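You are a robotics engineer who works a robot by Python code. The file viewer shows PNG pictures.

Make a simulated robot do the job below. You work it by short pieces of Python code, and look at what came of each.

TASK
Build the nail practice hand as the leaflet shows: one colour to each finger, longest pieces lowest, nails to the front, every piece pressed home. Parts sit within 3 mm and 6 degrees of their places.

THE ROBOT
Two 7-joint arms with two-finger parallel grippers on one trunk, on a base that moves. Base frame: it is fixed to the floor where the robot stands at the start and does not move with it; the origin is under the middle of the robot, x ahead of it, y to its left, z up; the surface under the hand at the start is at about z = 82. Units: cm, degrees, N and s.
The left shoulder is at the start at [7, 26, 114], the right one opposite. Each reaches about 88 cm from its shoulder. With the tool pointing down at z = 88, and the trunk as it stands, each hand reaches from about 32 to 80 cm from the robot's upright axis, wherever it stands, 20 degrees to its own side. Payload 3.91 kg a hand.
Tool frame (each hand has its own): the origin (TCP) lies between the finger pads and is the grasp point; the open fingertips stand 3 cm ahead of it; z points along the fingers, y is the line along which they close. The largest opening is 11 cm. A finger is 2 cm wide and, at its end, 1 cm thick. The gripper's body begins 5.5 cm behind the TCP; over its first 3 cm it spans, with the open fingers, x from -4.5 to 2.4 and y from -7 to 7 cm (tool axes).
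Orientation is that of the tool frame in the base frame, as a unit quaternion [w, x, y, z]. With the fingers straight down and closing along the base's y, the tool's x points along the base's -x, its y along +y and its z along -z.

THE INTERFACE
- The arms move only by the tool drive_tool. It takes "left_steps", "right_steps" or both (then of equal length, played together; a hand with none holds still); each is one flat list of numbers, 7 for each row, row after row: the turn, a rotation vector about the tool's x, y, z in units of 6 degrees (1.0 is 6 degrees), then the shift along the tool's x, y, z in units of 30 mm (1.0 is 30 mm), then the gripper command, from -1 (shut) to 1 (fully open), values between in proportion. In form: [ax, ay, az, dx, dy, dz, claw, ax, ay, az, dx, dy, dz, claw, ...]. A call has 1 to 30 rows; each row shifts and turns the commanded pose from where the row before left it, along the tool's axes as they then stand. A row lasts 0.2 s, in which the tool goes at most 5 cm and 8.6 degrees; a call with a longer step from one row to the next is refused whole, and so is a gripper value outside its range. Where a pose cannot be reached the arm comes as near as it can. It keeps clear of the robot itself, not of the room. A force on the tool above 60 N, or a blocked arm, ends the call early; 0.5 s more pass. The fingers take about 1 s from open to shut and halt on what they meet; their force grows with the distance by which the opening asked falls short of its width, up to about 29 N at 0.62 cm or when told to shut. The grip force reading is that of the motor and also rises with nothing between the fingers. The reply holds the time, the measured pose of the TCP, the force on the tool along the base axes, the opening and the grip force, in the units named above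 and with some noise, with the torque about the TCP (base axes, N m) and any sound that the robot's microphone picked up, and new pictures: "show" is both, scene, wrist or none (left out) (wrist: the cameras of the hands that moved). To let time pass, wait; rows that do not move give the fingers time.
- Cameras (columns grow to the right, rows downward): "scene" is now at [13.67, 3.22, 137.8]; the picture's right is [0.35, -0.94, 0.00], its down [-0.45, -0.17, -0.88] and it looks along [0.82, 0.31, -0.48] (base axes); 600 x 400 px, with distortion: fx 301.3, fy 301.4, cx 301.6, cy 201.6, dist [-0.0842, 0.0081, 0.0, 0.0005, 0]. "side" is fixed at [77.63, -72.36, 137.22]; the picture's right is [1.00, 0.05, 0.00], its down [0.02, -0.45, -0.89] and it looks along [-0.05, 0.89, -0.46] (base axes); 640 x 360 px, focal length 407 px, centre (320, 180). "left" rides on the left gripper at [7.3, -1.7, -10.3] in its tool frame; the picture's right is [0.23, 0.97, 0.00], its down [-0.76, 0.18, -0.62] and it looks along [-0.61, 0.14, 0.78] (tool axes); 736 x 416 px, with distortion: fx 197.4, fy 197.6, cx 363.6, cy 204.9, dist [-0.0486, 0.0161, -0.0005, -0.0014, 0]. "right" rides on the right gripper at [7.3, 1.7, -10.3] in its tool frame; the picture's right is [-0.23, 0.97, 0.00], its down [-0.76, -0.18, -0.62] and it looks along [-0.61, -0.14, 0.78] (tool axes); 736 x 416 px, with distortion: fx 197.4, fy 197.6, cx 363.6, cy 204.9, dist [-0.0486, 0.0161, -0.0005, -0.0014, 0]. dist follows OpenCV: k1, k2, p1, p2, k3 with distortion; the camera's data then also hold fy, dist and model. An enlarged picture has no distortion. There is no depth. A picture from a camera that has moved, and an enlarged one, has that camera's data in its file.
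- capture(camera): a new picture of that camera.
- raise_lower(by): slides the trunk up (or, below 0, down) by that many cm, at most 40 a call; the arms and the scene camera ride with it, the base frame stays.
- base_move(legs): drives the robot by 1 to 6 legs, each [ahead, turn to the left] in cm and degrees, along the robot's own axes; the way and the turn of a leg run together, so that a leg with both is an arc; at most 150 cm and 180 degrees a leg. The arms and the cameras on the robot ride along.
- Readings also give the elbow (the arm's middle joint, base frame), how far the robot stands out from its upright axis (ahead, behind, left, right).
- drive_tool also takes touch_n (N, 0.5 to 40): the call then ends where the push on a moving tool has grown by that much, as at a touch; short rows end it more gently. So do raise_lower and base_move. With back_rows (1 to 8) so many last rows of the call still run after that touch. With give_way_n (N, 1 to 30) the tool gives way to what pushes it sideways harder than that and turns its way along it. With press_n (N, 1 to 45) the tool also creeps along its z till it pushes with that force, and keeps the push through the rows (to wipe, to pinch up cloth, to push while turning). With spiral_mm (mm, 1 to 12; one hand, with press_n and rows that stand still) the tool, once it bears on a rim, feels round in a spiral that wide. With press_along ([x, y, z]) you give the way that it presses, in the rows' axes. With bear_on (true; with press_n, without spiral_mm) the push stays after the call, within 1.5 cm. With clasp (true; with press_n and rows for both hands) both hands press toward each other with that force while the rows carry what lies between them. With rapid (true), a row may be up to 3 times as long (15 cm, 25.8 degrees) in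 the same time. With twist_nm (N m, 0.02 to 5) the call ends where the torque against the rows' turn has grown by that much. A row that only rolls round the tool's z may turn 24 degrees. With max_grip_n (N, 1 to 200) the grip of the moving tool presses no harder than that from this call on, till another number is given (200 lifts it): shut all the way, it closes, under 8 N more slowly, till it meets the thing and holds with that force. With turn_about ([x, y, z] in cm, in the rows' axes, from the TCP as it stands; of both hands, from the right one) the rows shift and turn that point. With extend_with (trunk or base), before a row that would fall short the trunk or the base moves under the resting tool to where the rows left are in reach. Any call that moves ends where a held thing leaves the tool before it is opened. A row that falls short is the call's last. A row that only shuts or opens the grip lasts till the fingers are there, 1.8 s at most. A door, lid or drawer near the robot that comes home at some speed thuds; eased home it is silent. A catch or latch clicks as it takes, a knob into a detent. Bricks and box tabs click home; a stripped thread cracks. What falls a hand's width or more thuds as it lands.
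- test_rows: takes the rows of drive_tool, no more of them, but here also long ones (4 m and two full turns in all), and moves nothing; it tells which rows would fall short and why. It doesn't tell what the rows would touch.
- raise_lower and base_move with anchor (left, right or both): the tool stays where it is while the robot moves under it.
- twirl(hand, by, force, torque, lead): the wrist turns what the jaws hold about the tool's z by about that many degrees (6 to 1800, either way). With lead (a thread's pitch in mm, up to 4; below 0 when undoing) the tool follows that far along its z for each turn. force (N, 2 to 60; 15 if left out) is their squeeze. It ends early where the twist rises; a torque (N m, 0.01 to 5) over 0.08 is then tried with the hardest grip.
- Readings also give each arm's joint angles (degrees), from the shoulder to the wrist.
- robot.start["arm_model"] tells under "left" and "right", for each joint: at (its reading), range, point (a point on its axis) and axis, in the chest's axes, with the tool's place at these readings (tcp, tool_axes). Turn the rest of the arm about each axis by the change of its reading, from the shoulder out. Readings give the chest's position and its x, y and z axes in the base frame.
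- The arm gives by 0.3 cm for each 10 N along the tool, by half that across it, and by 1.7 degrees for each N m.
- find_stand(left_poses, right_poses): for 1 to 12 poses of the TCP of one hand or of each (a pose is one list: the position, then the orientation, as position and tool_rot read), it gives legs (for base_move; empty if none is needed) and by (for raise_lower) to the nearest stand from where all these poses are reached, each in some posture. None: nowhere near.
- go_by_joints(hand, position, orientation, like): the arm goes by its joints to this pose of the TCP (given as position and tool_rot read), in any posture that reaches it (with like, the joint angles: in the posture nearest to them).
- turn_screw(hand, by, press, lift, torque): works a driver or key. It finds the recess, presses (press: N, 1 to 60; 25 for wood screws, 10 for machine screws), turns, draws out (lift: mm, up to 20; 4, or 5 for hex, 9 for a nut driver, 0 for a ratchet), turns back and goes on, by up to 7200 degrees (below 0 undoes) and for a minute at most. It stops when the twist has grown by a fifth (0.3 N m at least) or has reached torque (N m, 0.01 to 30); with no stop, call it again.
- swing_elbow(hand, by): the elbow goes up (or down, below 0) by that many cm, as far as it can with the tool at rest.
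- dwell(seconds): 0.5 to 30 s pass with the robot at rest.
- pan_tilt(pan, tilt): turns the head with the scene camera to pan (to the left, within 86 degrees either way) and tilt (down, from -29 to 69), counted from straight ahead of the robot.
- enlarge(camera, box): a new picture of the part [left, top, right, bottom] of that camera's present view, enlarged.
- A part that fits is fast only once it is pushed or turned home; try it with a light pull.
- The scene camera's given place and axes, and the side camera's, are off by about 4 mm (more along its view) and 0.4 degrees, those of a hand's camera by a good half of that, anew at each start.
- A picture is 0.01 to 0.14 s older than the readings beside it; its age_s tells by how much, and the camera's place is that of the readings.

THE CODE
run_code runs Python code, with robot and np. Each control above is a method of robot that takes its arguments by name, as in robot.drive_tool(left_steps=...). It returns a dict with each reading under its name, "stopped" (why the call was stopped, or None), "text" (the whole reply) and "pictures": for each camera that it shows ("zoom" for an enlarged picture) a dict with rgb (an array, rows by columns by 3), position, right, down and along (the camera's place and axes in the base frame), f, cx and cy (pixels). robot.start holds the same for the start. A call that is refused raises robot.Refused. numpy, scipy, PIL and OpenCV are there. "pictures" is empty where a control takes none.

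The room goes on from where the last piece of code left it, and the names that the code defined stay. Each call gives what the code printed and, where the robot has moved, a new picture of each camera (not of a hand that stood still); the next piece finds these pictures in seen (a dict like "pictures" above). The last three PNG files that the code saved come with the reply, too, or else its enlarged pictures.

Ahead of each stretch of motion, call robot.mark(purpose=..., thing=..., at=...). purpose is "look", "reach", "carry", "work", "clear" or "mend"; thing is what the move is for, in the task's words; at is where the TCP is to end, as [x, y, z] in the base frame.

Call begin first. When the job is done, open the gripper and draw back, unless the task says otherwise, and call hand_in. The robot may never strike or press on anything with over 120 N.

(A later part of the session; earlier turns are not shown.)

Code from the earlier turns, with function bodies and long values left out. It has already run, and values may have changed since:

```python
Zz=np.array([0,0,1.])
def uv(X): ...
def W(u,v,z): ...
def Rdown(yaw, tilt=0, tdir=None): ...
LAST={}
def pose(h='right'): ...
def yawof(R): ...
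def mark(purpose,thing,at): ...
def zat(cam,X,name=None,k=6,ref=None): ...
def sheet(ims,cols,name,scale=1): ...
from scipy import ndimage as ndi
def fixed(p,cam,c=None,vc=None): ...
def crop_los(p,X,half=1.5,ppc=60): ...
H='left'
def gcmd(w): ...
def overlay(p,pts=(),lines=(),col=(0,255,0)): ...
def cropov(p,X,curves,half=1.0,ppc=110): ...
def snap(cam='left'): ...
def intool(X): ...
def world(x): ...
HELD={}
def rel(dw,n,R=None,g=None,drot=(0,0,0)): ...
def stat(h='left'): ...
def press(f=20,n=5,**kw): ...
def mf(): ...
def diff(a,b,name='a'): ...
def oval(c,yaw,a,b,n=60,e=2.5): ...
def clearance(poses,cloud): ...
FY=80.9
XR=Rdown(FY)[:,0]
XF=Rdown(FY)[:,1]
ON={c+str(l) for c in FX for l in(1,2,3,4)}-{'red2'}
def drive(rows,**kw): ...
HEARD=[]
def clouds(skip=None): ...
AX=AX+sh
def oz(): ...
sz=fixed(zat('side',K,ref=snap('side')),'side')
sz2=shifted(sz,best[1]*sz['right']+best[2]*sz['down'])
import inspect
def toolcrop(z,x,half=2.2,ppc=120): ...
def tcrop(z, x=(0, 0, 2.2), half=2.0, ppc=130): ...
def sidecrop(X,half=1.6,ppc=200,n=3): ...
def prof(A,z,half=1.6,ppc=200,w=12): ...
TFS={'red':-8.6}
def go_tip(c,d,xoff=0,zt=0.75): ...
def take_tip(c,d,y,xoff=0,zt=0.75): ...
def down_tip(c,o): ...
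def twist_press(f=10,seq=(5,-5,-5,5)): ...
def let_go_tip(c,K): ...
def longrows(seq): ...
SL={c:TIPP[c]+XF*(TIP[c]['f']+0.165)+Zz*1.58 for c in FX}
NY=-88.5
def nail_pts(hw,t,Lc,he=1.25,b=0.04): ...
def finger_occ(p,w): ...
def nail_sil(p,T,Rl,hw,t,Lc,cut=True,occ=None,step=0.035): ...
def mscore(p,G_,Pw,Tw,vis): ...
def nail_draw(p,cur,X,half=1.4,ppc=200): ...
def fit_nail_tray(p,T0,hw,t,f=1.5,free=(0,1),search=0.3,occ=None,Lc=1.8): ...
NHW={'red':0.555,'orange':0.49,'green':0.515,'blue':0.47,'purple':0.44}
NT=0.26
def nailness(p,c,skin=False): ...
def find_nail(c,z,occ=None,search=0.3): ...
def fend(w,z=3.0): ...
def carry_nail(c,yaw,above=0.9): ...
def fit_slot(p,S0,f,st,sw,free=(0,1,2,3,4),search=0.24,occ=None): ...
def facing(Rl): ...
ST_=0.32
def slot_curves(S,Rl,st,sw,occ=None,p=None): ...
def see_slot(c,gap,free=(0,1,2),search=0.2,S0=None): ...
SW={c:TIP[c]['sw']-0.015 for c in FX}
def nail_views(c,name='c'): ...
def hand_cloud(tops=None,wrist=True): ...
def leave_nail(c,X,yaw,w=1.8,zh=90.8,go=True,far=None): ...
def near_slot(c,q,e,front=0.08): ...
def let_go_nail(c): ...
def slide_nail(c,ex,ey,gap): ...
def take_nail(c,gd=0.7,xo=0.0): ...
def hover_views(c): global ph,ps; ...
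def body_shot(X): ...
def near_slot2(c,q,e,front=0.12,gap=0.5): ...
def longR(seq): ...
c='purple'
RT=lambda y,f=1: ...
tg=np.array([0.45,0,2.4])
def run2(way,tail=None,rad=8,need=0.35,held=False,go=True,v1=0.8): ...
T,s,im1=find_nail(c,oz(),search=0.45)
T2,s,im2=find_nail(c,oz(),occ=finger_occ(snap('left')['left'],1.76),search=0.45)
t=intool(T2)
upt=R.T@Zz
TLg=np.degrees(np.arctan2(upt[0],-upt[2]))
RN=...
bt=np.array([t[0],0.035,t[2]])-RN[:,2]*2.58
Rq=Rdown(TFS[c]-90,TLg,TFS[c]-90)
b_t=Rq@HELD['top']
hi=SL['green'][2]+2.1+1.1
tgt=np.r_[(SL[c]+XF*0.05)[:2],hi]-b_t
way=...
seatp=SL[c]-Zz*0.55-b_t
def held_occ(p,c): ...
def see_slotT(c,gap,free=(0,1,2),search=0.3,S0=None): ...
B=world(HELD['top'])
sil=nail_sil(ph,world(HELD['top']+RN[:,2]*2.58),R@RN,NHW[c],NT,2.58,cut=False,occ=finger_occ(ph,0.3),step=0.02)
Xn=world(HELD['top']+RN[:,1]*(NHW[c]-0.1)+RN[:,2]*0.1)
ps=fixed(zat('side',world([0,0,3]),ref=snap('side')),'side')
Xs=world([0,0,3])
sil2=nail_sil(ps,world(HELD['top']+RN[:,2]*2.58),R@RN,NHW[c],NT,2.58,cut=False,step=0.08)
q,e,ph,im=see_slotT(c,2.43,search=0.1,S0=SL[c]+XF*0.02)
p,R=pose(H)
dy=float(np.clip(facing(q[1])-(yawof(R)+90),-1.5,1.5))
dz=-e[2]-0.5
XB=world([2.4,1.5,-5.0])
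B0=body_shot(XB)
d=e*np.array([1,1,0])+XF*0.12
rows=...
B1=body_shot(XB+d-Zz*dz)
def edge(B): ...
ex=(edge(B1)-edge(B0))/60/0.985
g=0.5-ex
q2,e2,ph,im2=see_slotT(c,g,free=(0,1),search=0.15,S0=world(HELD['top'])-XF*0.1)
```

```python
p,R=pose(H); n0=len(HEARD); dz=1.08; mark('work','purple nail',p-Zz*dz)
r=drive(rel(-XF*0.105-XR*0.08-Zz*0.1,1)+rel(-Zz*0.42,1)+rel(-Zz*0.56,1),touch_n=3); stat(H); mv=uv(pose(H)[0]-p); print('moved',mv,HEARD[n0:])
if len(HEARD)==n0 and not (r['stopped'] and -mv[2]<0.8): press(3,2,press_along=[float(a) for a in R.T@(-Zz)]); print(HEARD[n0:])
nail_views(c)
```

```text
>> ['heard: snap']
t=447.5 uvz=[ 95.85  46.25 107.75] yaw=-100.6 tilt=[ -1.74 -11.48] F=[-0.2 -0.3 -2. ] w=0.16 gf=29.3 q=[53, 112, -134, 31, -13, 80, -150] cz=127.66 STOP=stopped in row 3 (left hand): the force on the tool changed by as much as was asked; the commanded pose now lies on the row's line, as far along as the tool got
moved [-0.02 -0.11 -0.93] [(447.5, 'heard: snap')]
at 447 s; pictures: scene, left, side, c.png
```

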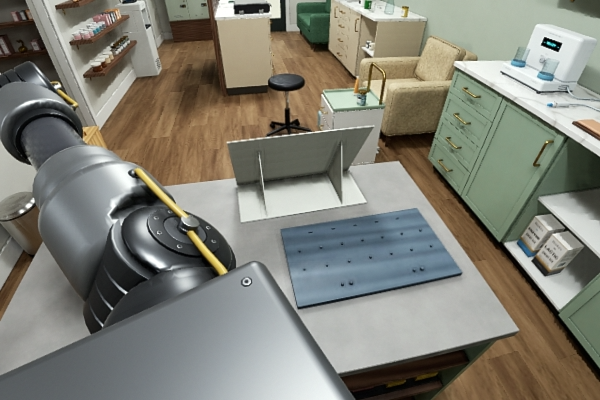

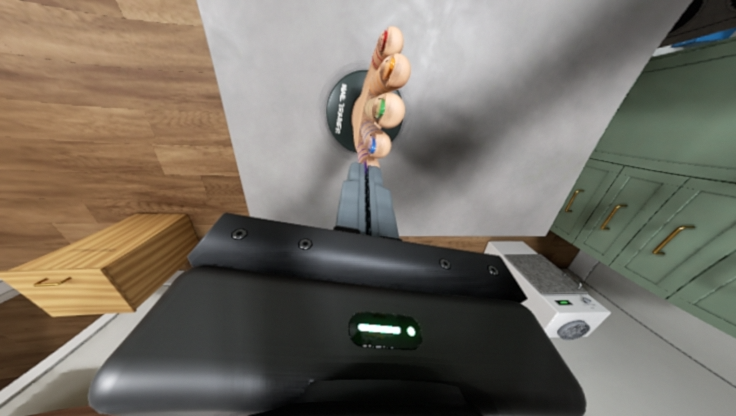

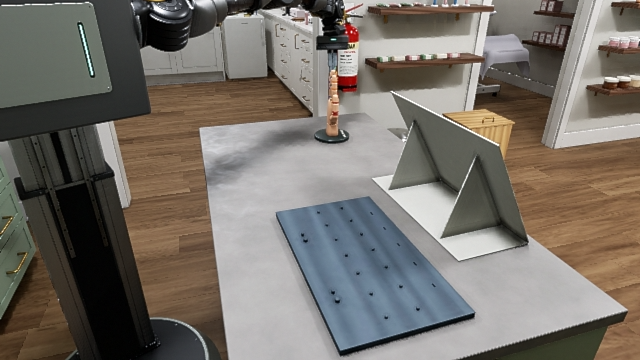

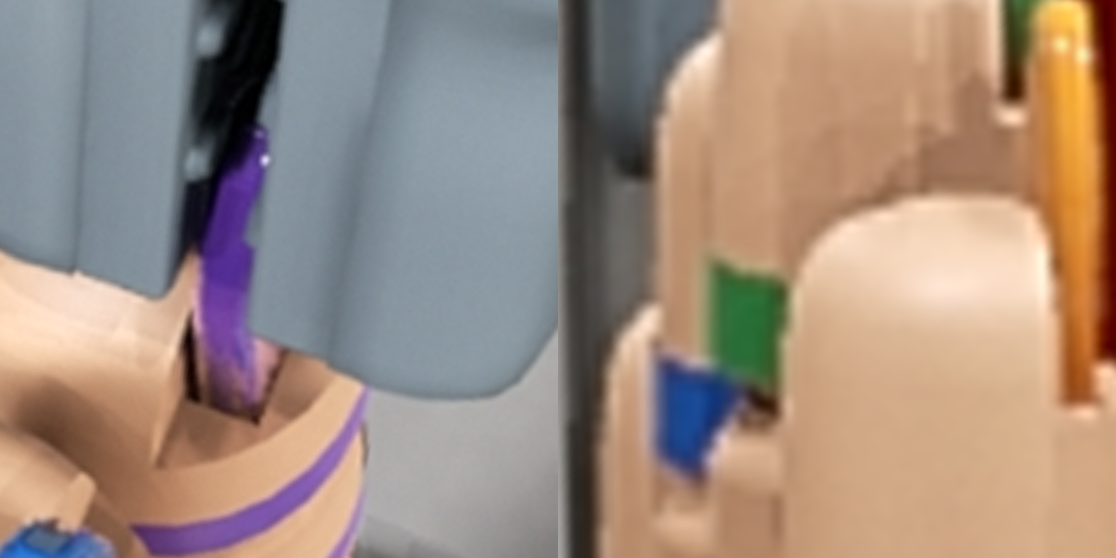

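```python
let_go_nail('purple'); print(uv(AX))
fy=FY-90; p,R=pose(H); cl=clouds()
for tl in (50,55,58):
    Rs=Rdown(fy,tl,fy); tcp_s=np.r_[AX[:2],85.6]-2.3*Rs[:,2]
    print(tl,uv(tcp_s),clearance([(tcp_s,Rs,8)],cl))
    way=[(p+Zz*4.5-XF*0.3,R,None),(np.r_[(AX-XF*7)[:2],112.5],Rdown(-60,15,fy),gcmd(8)),(np.r_[(AX-XF*12.5)[:2],99],Rs,None),(tcp_s-6*Rs[:,2],Rs,None)]
    run2(way,tail=tcp_s,rad=5,go=False)
```

```text
t=448.2 uvz=[ 95.8  46.3 107.9] yaw=-100.6 tilt=[ -1.74 -11.48] F=[-1.5  0.1 -0.8] w=1.86 gf=0.1 q=[53, 112, -134, 31, -13, 80, -150] cz=127.66
[94.67 41.93  0.  ]
50 [92.93 42.21 87.08] [[0.91 2.89 1.16]]
18 rows every row is in reach [0.82 6.93 5.7 ] 9.0
55 [92.81 42.23 86.92] [[0.89 3.36 2.43]]
19 rows left hand would fall short: row 16 (row 16: joint 2, 3 at its end (1 is at the shoulder); short by 2 [0.82 6.91 7.3 ] 9.0
58 [92.74 42.24 86.82] [[0.88 3.49 3.17]]
19 rows left hand would fall short: row 15, 16, 17, 18, 19 (row 15: joint 2, 3 at its end (1 is at the shoul [0.82 6.92 8.23] 9.0
at 448 s; pictures: scene, left, side
```

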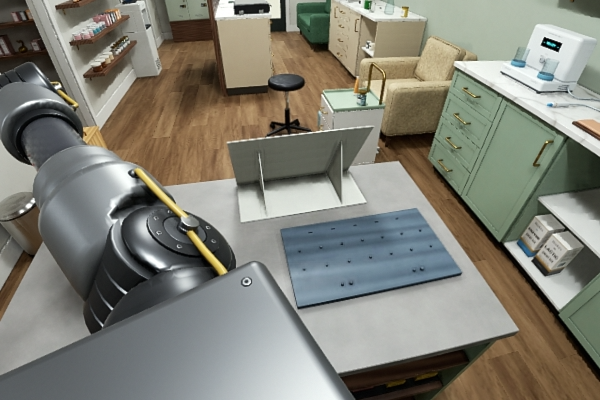

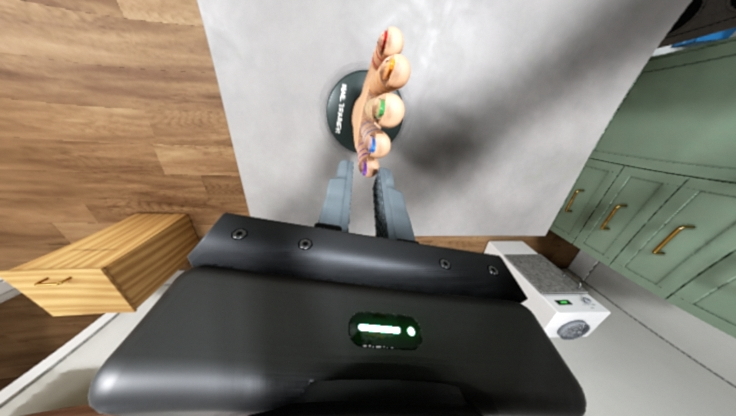

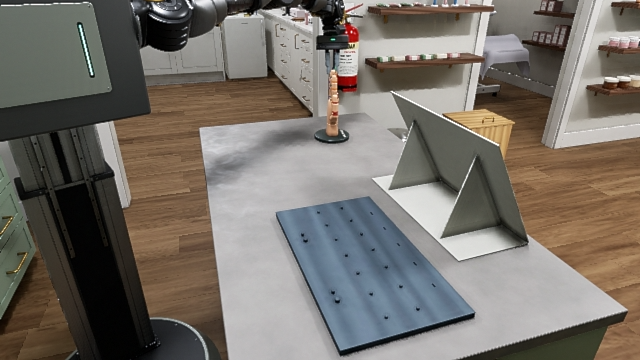

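```python
Rs=Rdown(fy,50,fy); tcp_s=np.r_[AX[:2],85.6]-2.3*Rs[:,2]; p,R=pose(H)
way=[(p+Zz*5-XF*0.2,R,None),(np.r_[(AX-XF*7)[:2],113],Rdown(-60,15,fy),gcmd(8)),(np.r_[(AX-XF*12.5)[:2],99],Rs,None),(tcp_s-6*Rs[:,2],Rs,None)]
mark('mend','wrist piece',tcp_s); n0=len(HEARD); assert run2(way,tail=tcp_s,rad=5)
ps=fixed(zat('side',np.r_[(AX-XF*5)[:2],96],ref=snap('side'),k=3),'side'); ref=snap('left'); ph=fixed(zat('left',np.r_[AX[:2],86],ref=ref,k=3),'left')
box=[world(x) for x in [(5,0,-14),(10,0,-14),(10,0,-8.8),(5,0,-8.8),(5,0,-14)]]
sheet([overlay(ps,lines=[box]),overlay(ph,lines=[oval(np.r_[AX[:2],83.5],FY,3.1,2.25,40),oval(np.r_[AX[:2],88],FY,2.6,1.85,40)])],2,'c')
```

```text
18 rows every row is in reach [0.83 6.93 5.7 ] 9.0
err [-0.04 -0.33 -0.09] t=452.5 uvz=[88.35 42.6  90.85] yaw=-8.8 tilt=[43.34 -6.7 ] F=[ 0.  -0.2  0.4] w=8.01 gf=0.2 q=[85, 142, -148, 87, 20, -1, -81] cz=128.11
at 452 s; pictures: scene, left, side, c.png
```

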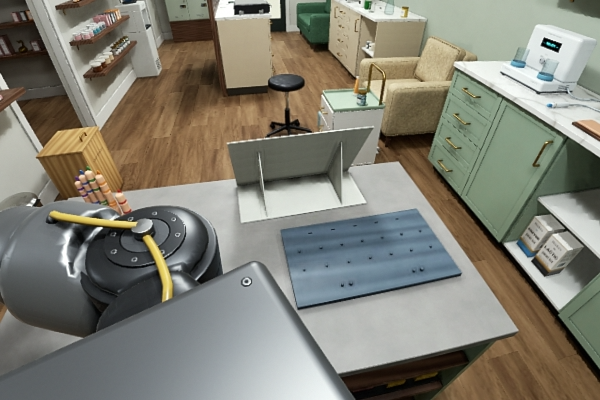

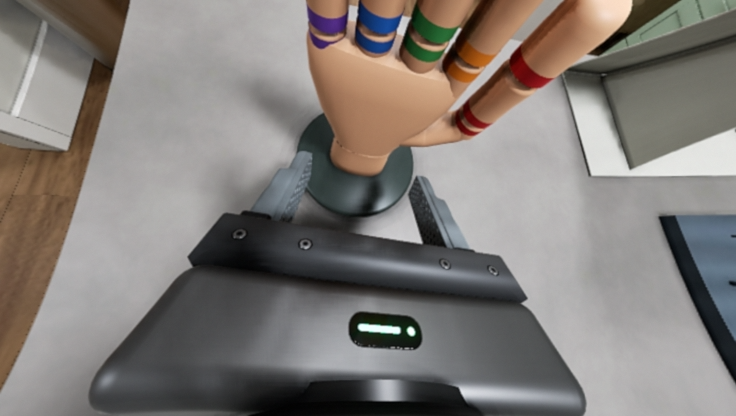

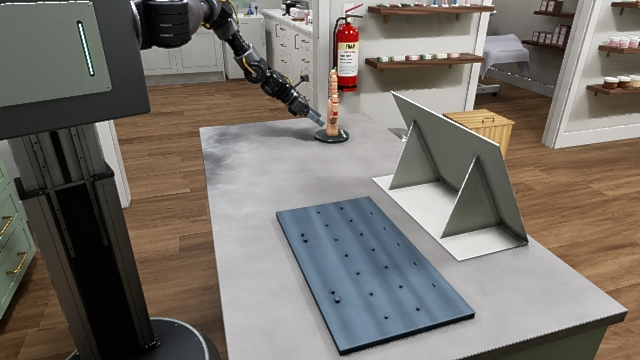

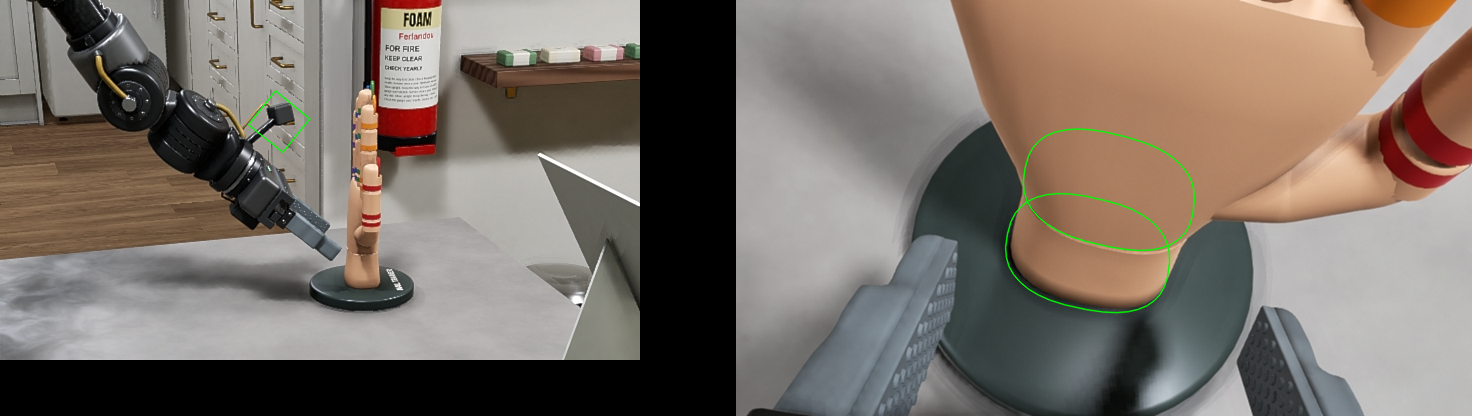

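```python
assert run2([(tcp_s,Rs,None)],v1=0.6)
ref=snap('left'); ph=fixed(zat('left',np.r_[AX[:2],85.5],ref=ref,k=4),'left'); ps=fixed(zat('side',np.r_[(AX-XF*3)[:2],95],ref=snap('side'),k=3),'side')
sheet([ps,overlay(ph,lines=[oval(np.r_[AX[:2],83.5],FY,3.1,2.25,40),oval(np.r_[AX[:2],88],FY,2.6,1.85,40)])],2,'c'); print(intool(np.r_[AX[:2],85.6]))
```

```text
4 rows every row is in reach [0.91 2.89 1.16] 9.0
err [-0.11  0.22  0.14] t=453.8 uvz=[92.82 42.43 87.22] yaw=-9.3 tilt=[43.24 -7.1 ] F=[-0.1 -0.4  0.3] w=8.01 gf=0.0 q=[97, 138, -148, 74, 13, 4, -84] cz=128.26
[-0.01  0.19  2.5 ]
at 454 s; pictures: scene, left, side, c.png
```

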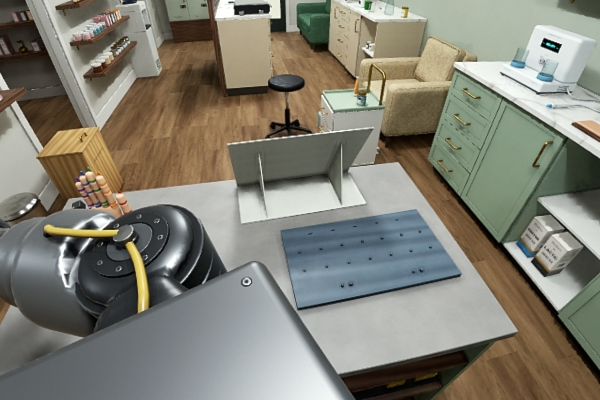

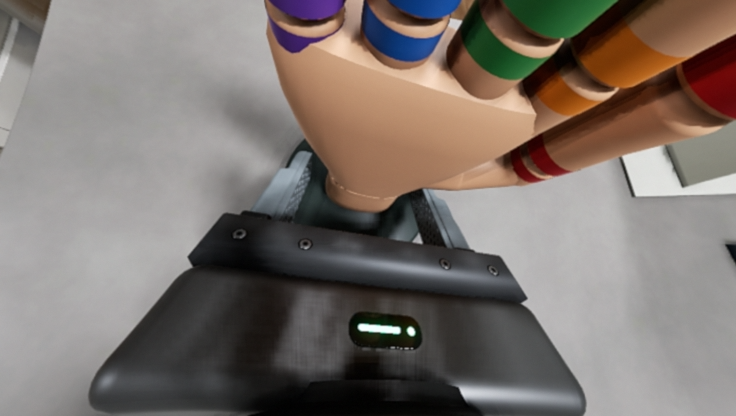

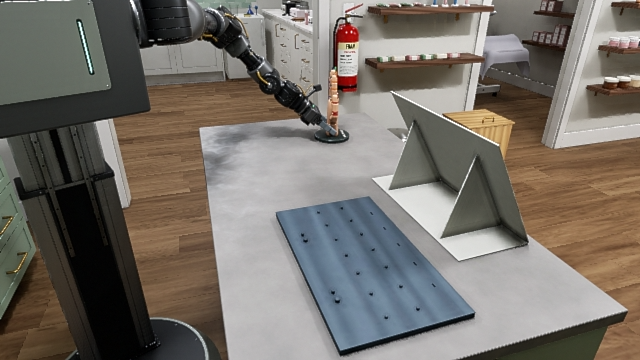

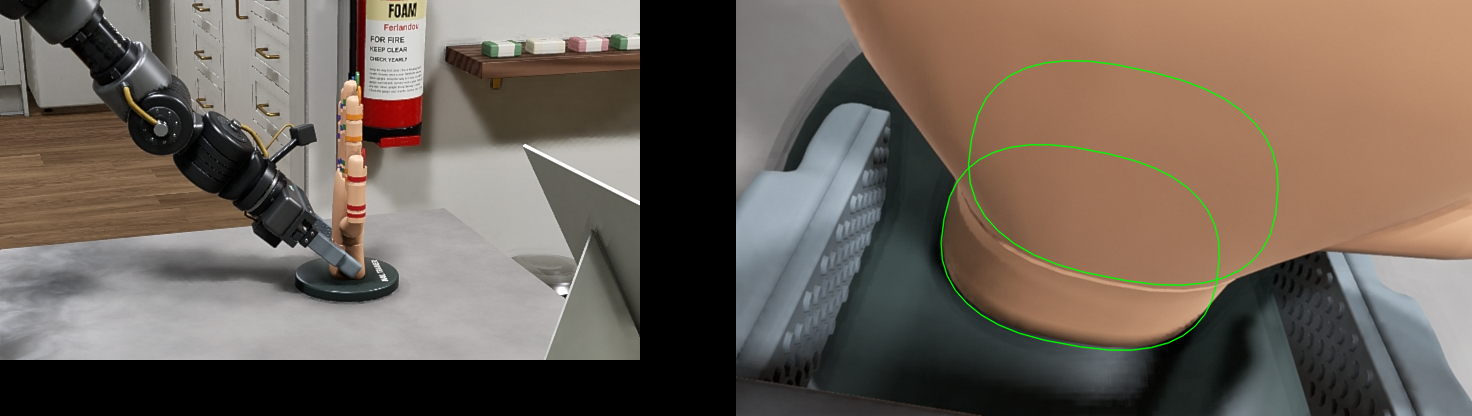

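```python
n0=len(HEARD); mark('work','wrist piece',pose(H)[0])
drive([0,0,0,0,0.12/3,0,gcmd(6.8)]+[0,0,0,0,0,0,-1.],max_grip_n=200); stat(H); print(HEARD[n0:],LAST['left_wrist_torque'])
```

```text
t=454.9 uvz=[92.88 42.39 87.2 ] yaw=-9.2 tilt=[43.25 -7.05] F=[ 0.1 -0.4  0.9] w=5.66 gf=29.2 q=[97, 138, -148, 75, 13, 3, -84] cz=128.27
[] [-0.01, 0.0, 0.04]
at 455 s; pictures: scene, left, side
```

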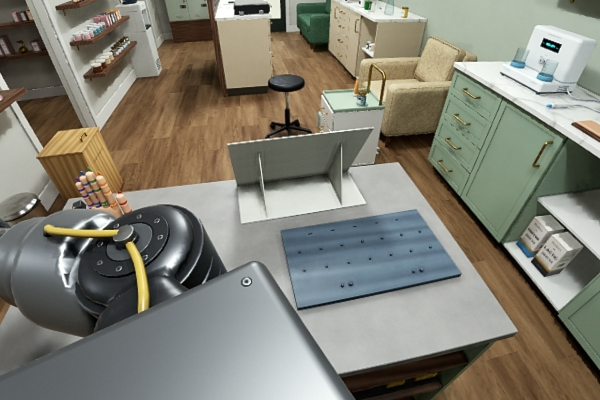

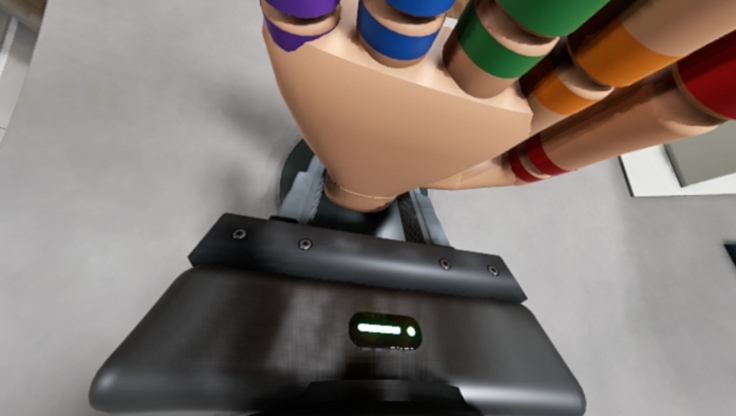

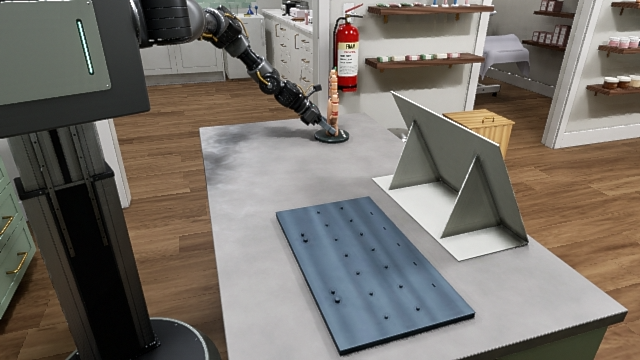

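```python
R=pose(H)[1]; al=[float(a) for a in R.T@(-Zz)]; p=pose(H)[0]; press(8,4,press_along=al); print(uv(pose(H)[0]-p),HEARD[n0:],LAST['left_wrist_torque'])
```

```text
>> ['heard: snap']
t=455.9 uvz=[92.85 42.42 87.2 ] yaw=-9.3 tilt=[43.58 -7.08] F=[-0.2  2.2  9.2] w=5.66 gf=28.9 q=[98, 139, -148, 74, 13, 4, -84] cz=128.24
[-0.03  0.03  0.  ] [(455.9, 'heard: snap')] [0.0, -0.13, -0.03]
at 456 s; pictures: scene, side
```

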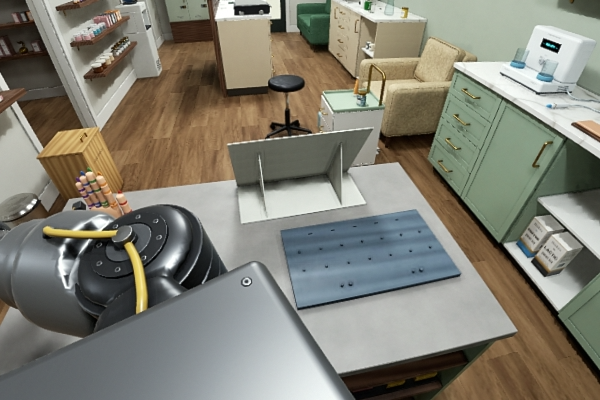

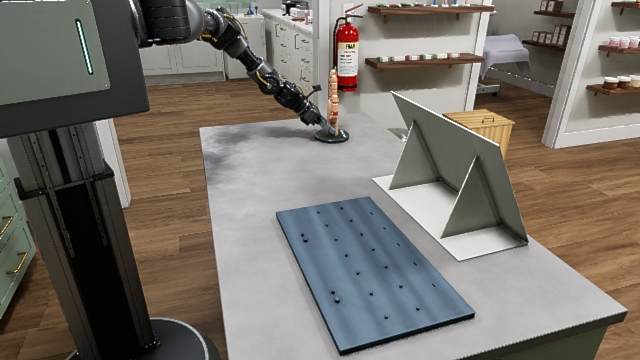

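```python
print(HEARD); A0=sidecrop(np.r_[AX[:2],84.5],3.0,80,2); p=pose(H)[0]; mark('work','wrist piece',p+Zz*0.1)
drive(rel(Zz*0.3,1)+rel(Zz*0.28,1)+[0,0,0,0,0,0,-1.]*2); stat(H); print('mean F',mf(),HEARD[n0:],LAST['left_wrist_torque']); A1=sidecrop(np.r_[AX[:2],84.5],3.0,80,2)
sheet([A0.astype(np.uint8),A1.astype(np.uint8)],2,'c')
```

```text
[(125.3, 'heard: snap, pop'), (142.4, 'heard: snap'), (167.8, 'heard: snap'), (184.7, 'heard: snap'), (201.3, 'heard: snap'), (218.5, 'heard: snap'), (235.7, 'heard: snap'), (251.5, 'heard: snap'), (267.9, 'heard: snap'), (300.4, 'heard: snap'), (317.5, 'heard: snap'), (335.8, 'heard: snap'), (353.0, 'heard: snap'), (372.2, 'heard: snap'), (386.3, 'heard: snap'), (400.4, 'heard: snap'), (415.6, 'heard: snap'), (430.2, 'heard: snap'), (447.5, 'heard: snap'), (455.9, 'heard: snap')]
t=456.8 uvz=[92.87 42.42 87.22] yaw=-9.3 tilt=[43.15 -7.18] F=[-0.9  1.6 -4.1] w=5.66 gf=29.3 q=[97, 139, -147, 75, 12, 3, -84] cz=128.29
mean F [ 0.15  2.45 -3.82] [(455.9, 'heard: snap')] [0.02, 0.0, 0.04]
at 457 s; pictures: scene, side, c.png
```

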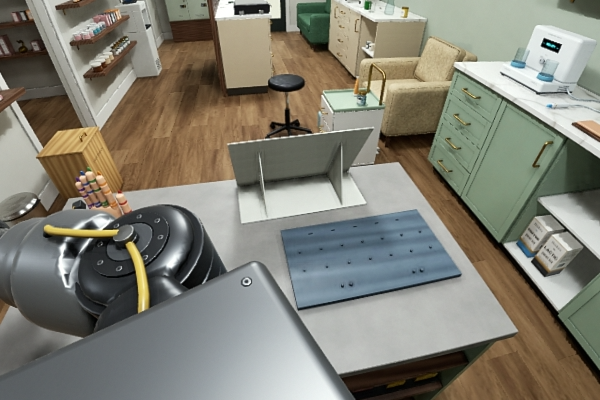

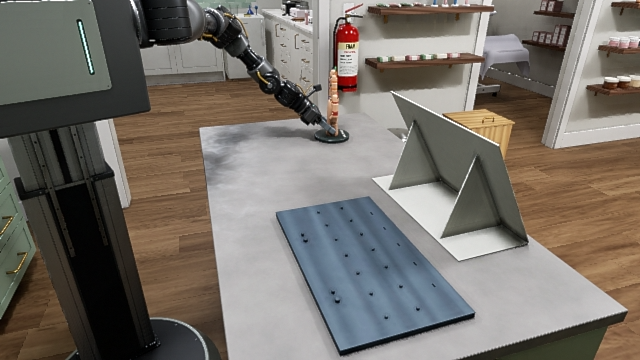

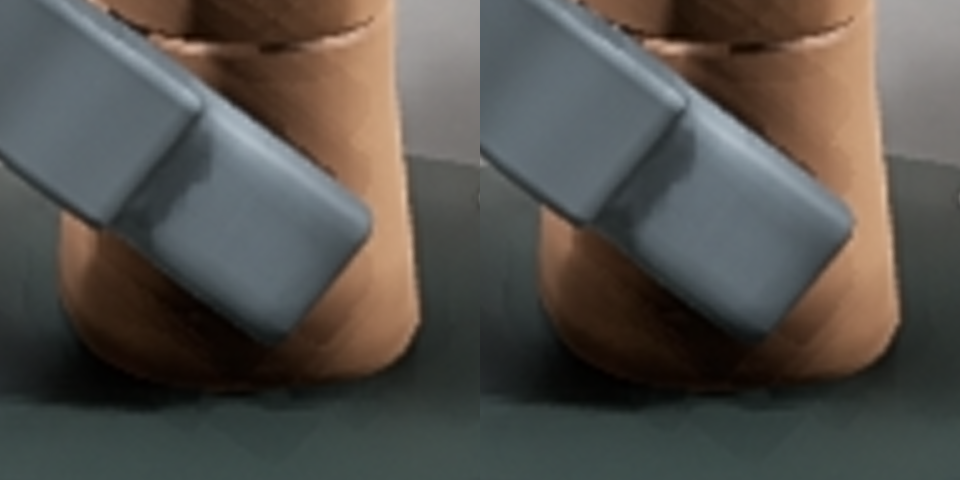

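```python
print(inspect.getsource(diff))
for n in ('sz','sz2','hz','h4','zf','S2'):
    v=globals()[n]; print(n,v['rgb'].shape,uv(np.array(v['position'])),v['f'],v['cx'],v['cy'])
A_,B_=sz['rgb'].astype(np.uint8),sz2['rgb'].astype(np.uint8)
mix=np.stack([A_.mean(2),B_.mean(2),B_.mean(2)],-1).astype(np.uint8)
sheet([A_[:,170:470],B_[:,170:470],mix[:,170:470]],3,'c',2.0)
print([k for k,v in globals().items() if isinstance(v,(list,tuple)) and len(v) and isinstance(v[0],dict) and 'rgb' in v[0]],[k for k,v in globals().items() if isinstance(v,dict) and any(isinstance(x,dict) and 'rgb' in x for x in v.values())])
```

```text
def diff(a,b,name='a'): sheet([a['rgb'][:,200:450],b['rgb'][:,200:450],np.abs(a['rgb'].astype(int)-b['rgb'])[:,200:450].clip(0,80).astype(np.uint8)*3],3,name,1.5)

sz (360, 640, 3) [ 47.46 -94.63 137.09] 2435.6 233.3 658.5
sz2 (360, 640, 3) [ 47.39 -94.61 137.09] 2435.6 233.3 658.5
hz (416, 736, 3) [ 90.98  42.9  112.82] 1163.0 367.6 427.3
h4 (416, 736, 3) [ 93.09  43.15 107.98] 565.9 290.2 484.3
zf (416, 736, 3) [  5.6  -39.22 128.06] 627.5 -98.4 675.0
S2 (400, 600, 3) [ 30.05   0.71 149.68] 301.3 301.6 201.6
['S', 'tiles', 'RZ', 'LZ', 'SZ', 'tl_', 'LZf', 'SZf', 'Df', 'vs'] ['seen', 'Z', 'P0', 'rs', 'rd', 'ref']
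at 457 s; pictures: c.png
```

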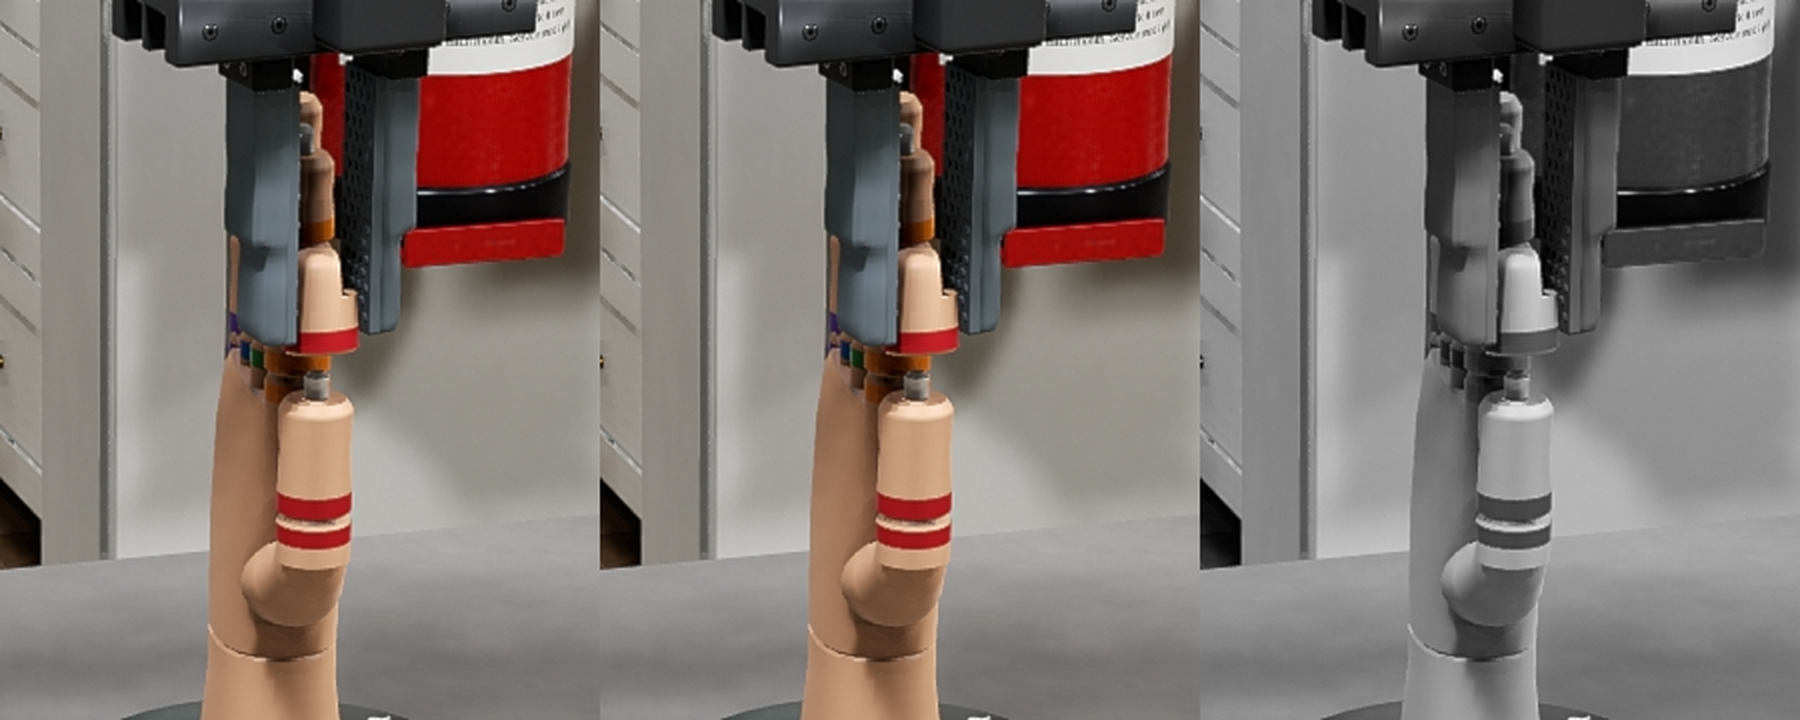

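```python
p,R=pose(H); n0=len(HEARD); mark('clear','wrist piece',p-5*R[:,2])
drive(rel(-Zz*0.15,1)+[0,0,0,0,0,0,gcmd(7.6)]); stat(H)
pre=np.r_[(AX-XF*5.0)[:2],95.2]; mark('reach','palm',pre)
way=[(tcp_s-5.2*Rs[:,2],Rs,None),(np.r_[(AX-XF*6.3)[:2],93.0],Rs,gcmd(3.0)),(pre,Rs,gcmd(2.0))]
assert run2(way,tail=pre+XF*1.0,rad=2,need=0.3,v1=0.4); print(HEARD[n0:])
ps=fixed(zat('side',np.r_[AX[:2],96],ref=snap('side'),k=5),'side'); ph=fixed(zat('left',np.r_[(AX-XF*1.5)[:2],94],ref=snap('left'),k=4),'left')
sheet([ps,ph],2,'c')
```

```text
t=458.0 uvz=[92.91 42.3  87.17] yaw=-9.3 tilt=[43.15 -7.18] F=[-0.8  0.2 -0.1] w=7.58 gf=0.0 q=[97, 139, -147, 75, 12, 3, -84] cz=128.25
5 rows every row is in reach [0.71 3.16 1.38] 9.0
err [ 0.12 -0.21 -0.05] t=459.5 uvz=[89.85 42.51 95.15] yaw=-8.8 tilt=[43.38 -6.45] F=[-0.6 -0.4 -0.7] w=1.99 gf=0.1 q=[81, 144, -138, 90, 13, 0, -81] cz=128.24
[]
at 460 s; pictures: scene, left, side, c.png
```

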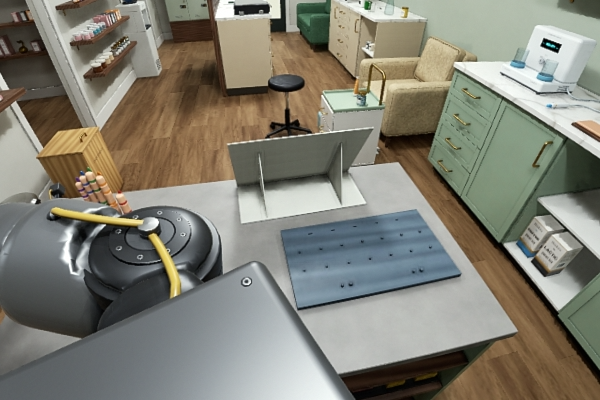

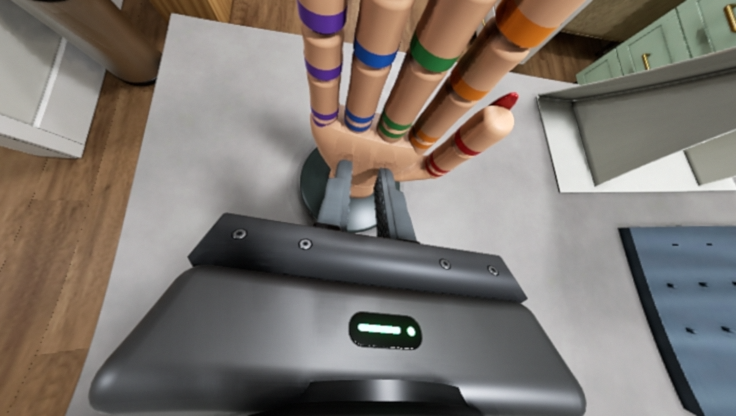

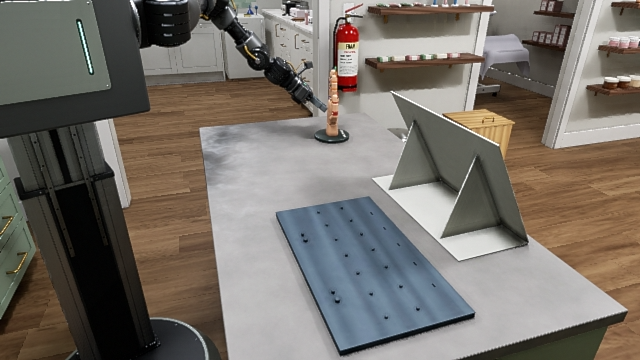

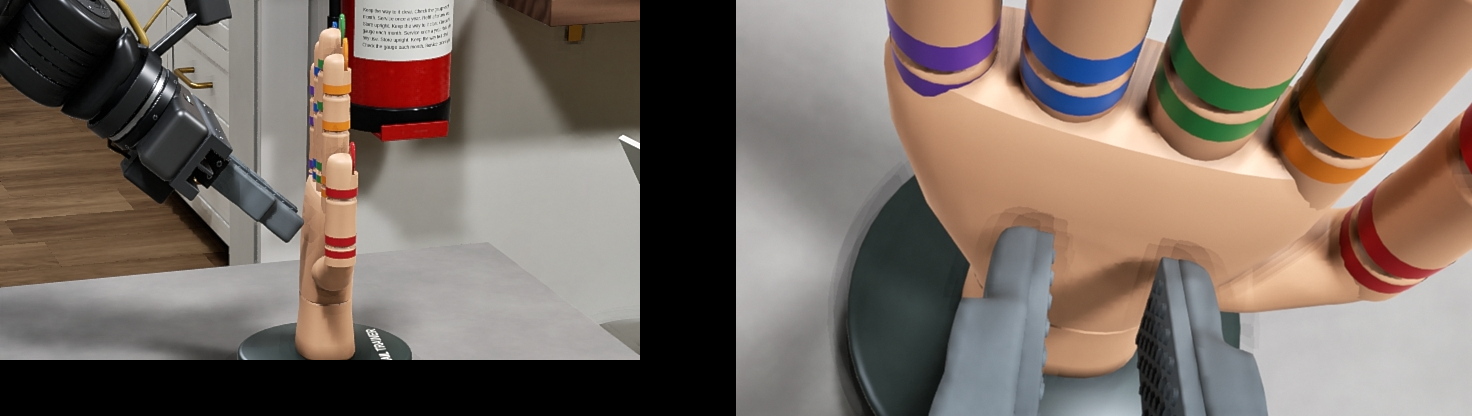

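```python
def tall(n=3): return np.mean([crop_los(fixed(zat('side',np.r_[AX[:2],96.5],ref=snap('side'),k=5),'side'),np.r_[AX[:2],96.5],12.5,30)[0].astype(np.float32) for _ in range(n)],0)
T0=tall(); p=pose(H)[0]; mark('work','palm',p+XF*0.5); n0=len(HEARD)
r=drive(rel(XF*0.2,1)+rel(XF*0.6,12),touch_n=1.2); stat(H); print('went',(pose(H)[0]-p)@XF,HEARD[n0:])
T1=tall()
def shift_at(T0,T1,z,x0,x1,h=25):
    y=int(375-(z-96.5)*30*0.96); a=T0[y-h:y+h,x0:x1].mean(2); b=T1[y-h:y+h,x0:x1].mean(2); a=ndi.gaussian_filter(a,1.5); b=ndi.gaussian_filter(b,1.5); gx=np.gradient((a+b)/2,axis=1)
    return float(-(gx*(b-a)).sum()/(gx*gx).sum()/30)
print([(z,round(shift_at(T0,T1,z,370,450),3)) for z in (86,90,93,98,102,106)])
sheet([T0[:,200:550].astype(np.uint8),T1[:,200:550].astype(np.uint8),np.clip(np.abs(T1-T0)[:,200:550]*4,0,255).astype(np.uint8)],3,'c',1.3)
```

```text
t=462.3 uvz=[90.19 42.49 95.27] yaw=-8.8 tilt=[43.38 -6.45] F=[ 0.1 -0.6 -0.1] w=1.99 gf=0.0 q=[81, 143, -138, 90, 13, 0, -80] cz=128.24 STOP=stopped in row 11 (left hand): the force on the tool changed by as much as was asked; the commanded pose now lies on the row's line, as far along as the tool got
went 0.3332658491301014 []
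[(86, 0.001), (90, 0.001), (93, 0.001), (98, 0.002), (102, 0.004), (106, 0.003)]
at 462 s; pictures: scene, left, side, c.png
```

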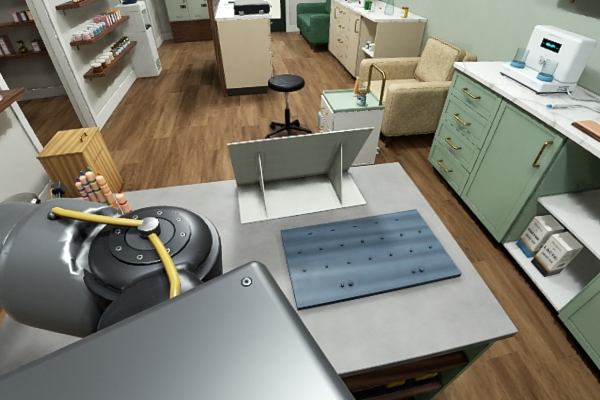

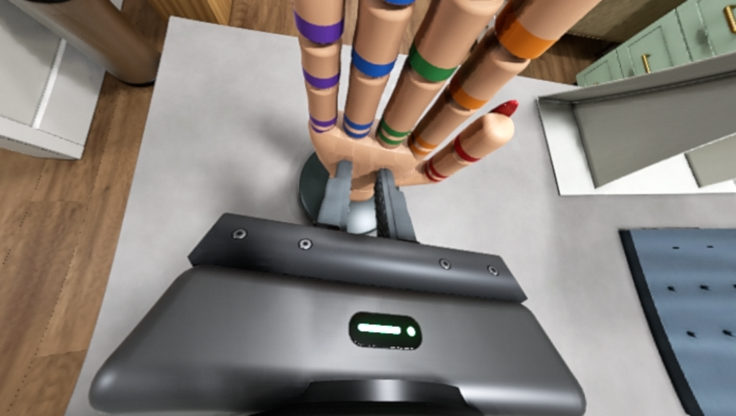

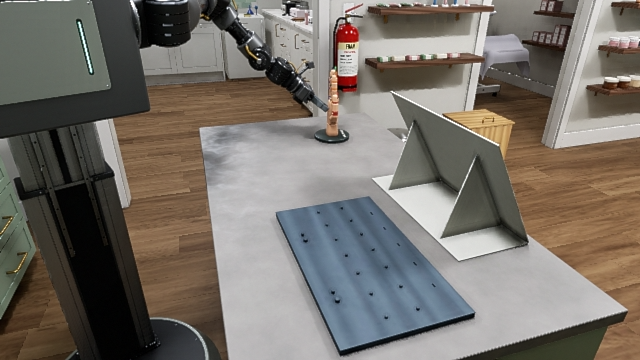

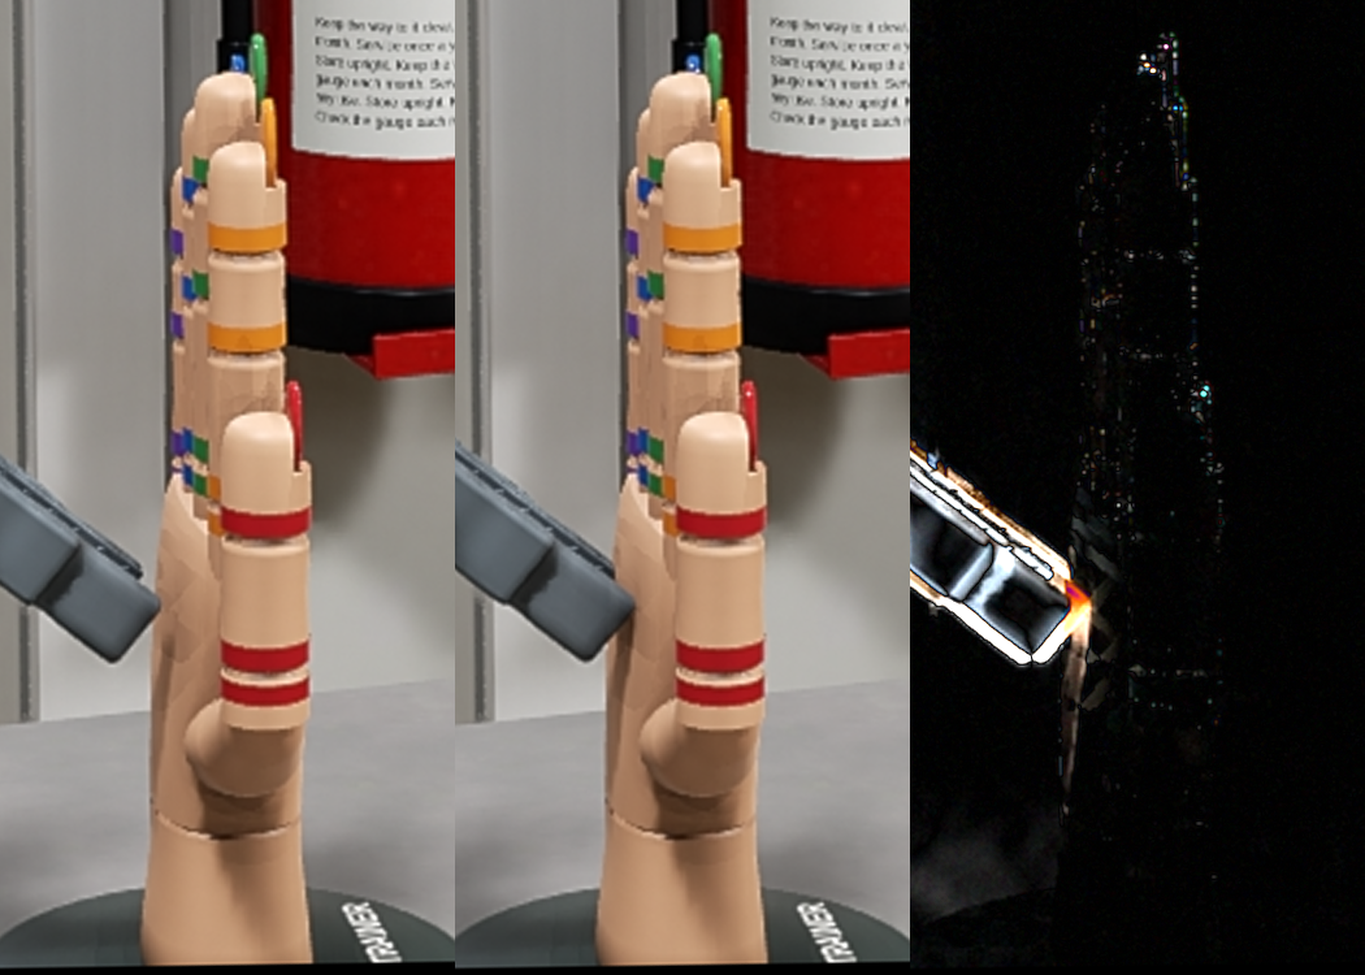

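```python
p,R=pose(H); end=np.r_[(AX-XF*14-XR*14)[:2],101]; mark('clear','nail practice hand',end); n0=len(HEARD)
way=[(p-XF*4+Zz*2,R,None),(end,Rdown(fy,15,fy),1.0)]
assert run2(way,rad=4,need=0.0); print(HEARD[n0:])
zs_=zat('side',np.r_[AX[:2],95],ref=snap('side'),k=4); zc=zat('scene',np.r_[AX[:2],96],ref=snap('scene'),k=3.5); zl=snap('left')['left']
sheet([zs_,zc],2,'c')
```

```text
7 rows every row is in reach [0.61 6.48 4.58] 9.0
err [-0.09  0.23 -0.11] t=464.1 uvz=[ 78.54  30.55 100.89] yaw=-9.4 tilt=[14.66 -2.35] F=[-0.4  0.   0.6] w=10.99 gf=0.0 q=[36, 137, -115, 122, -6, -2, -52] cz=128.22
[]
at 464 s; pictures: scene, left, side, c.png
```

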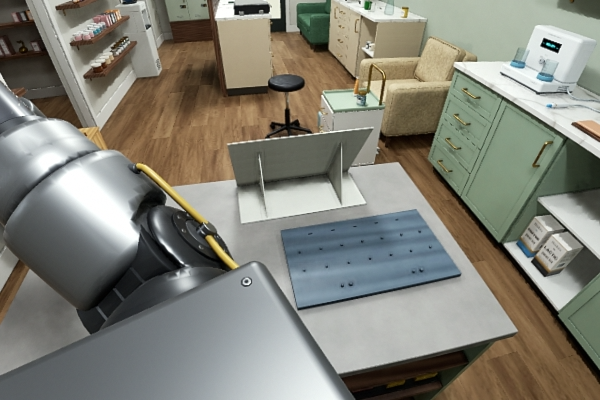

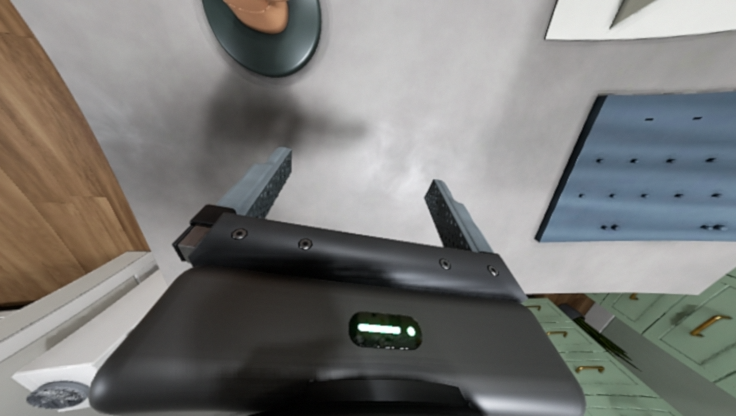

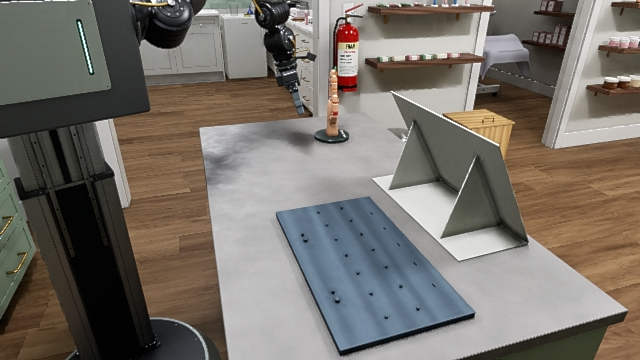

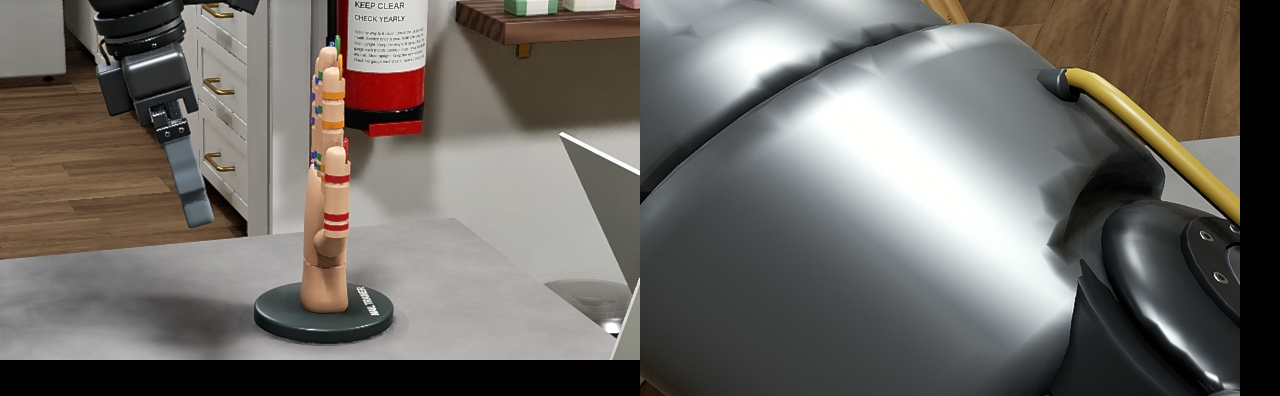

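Request:
hand_in()

```text
Handed in.
```

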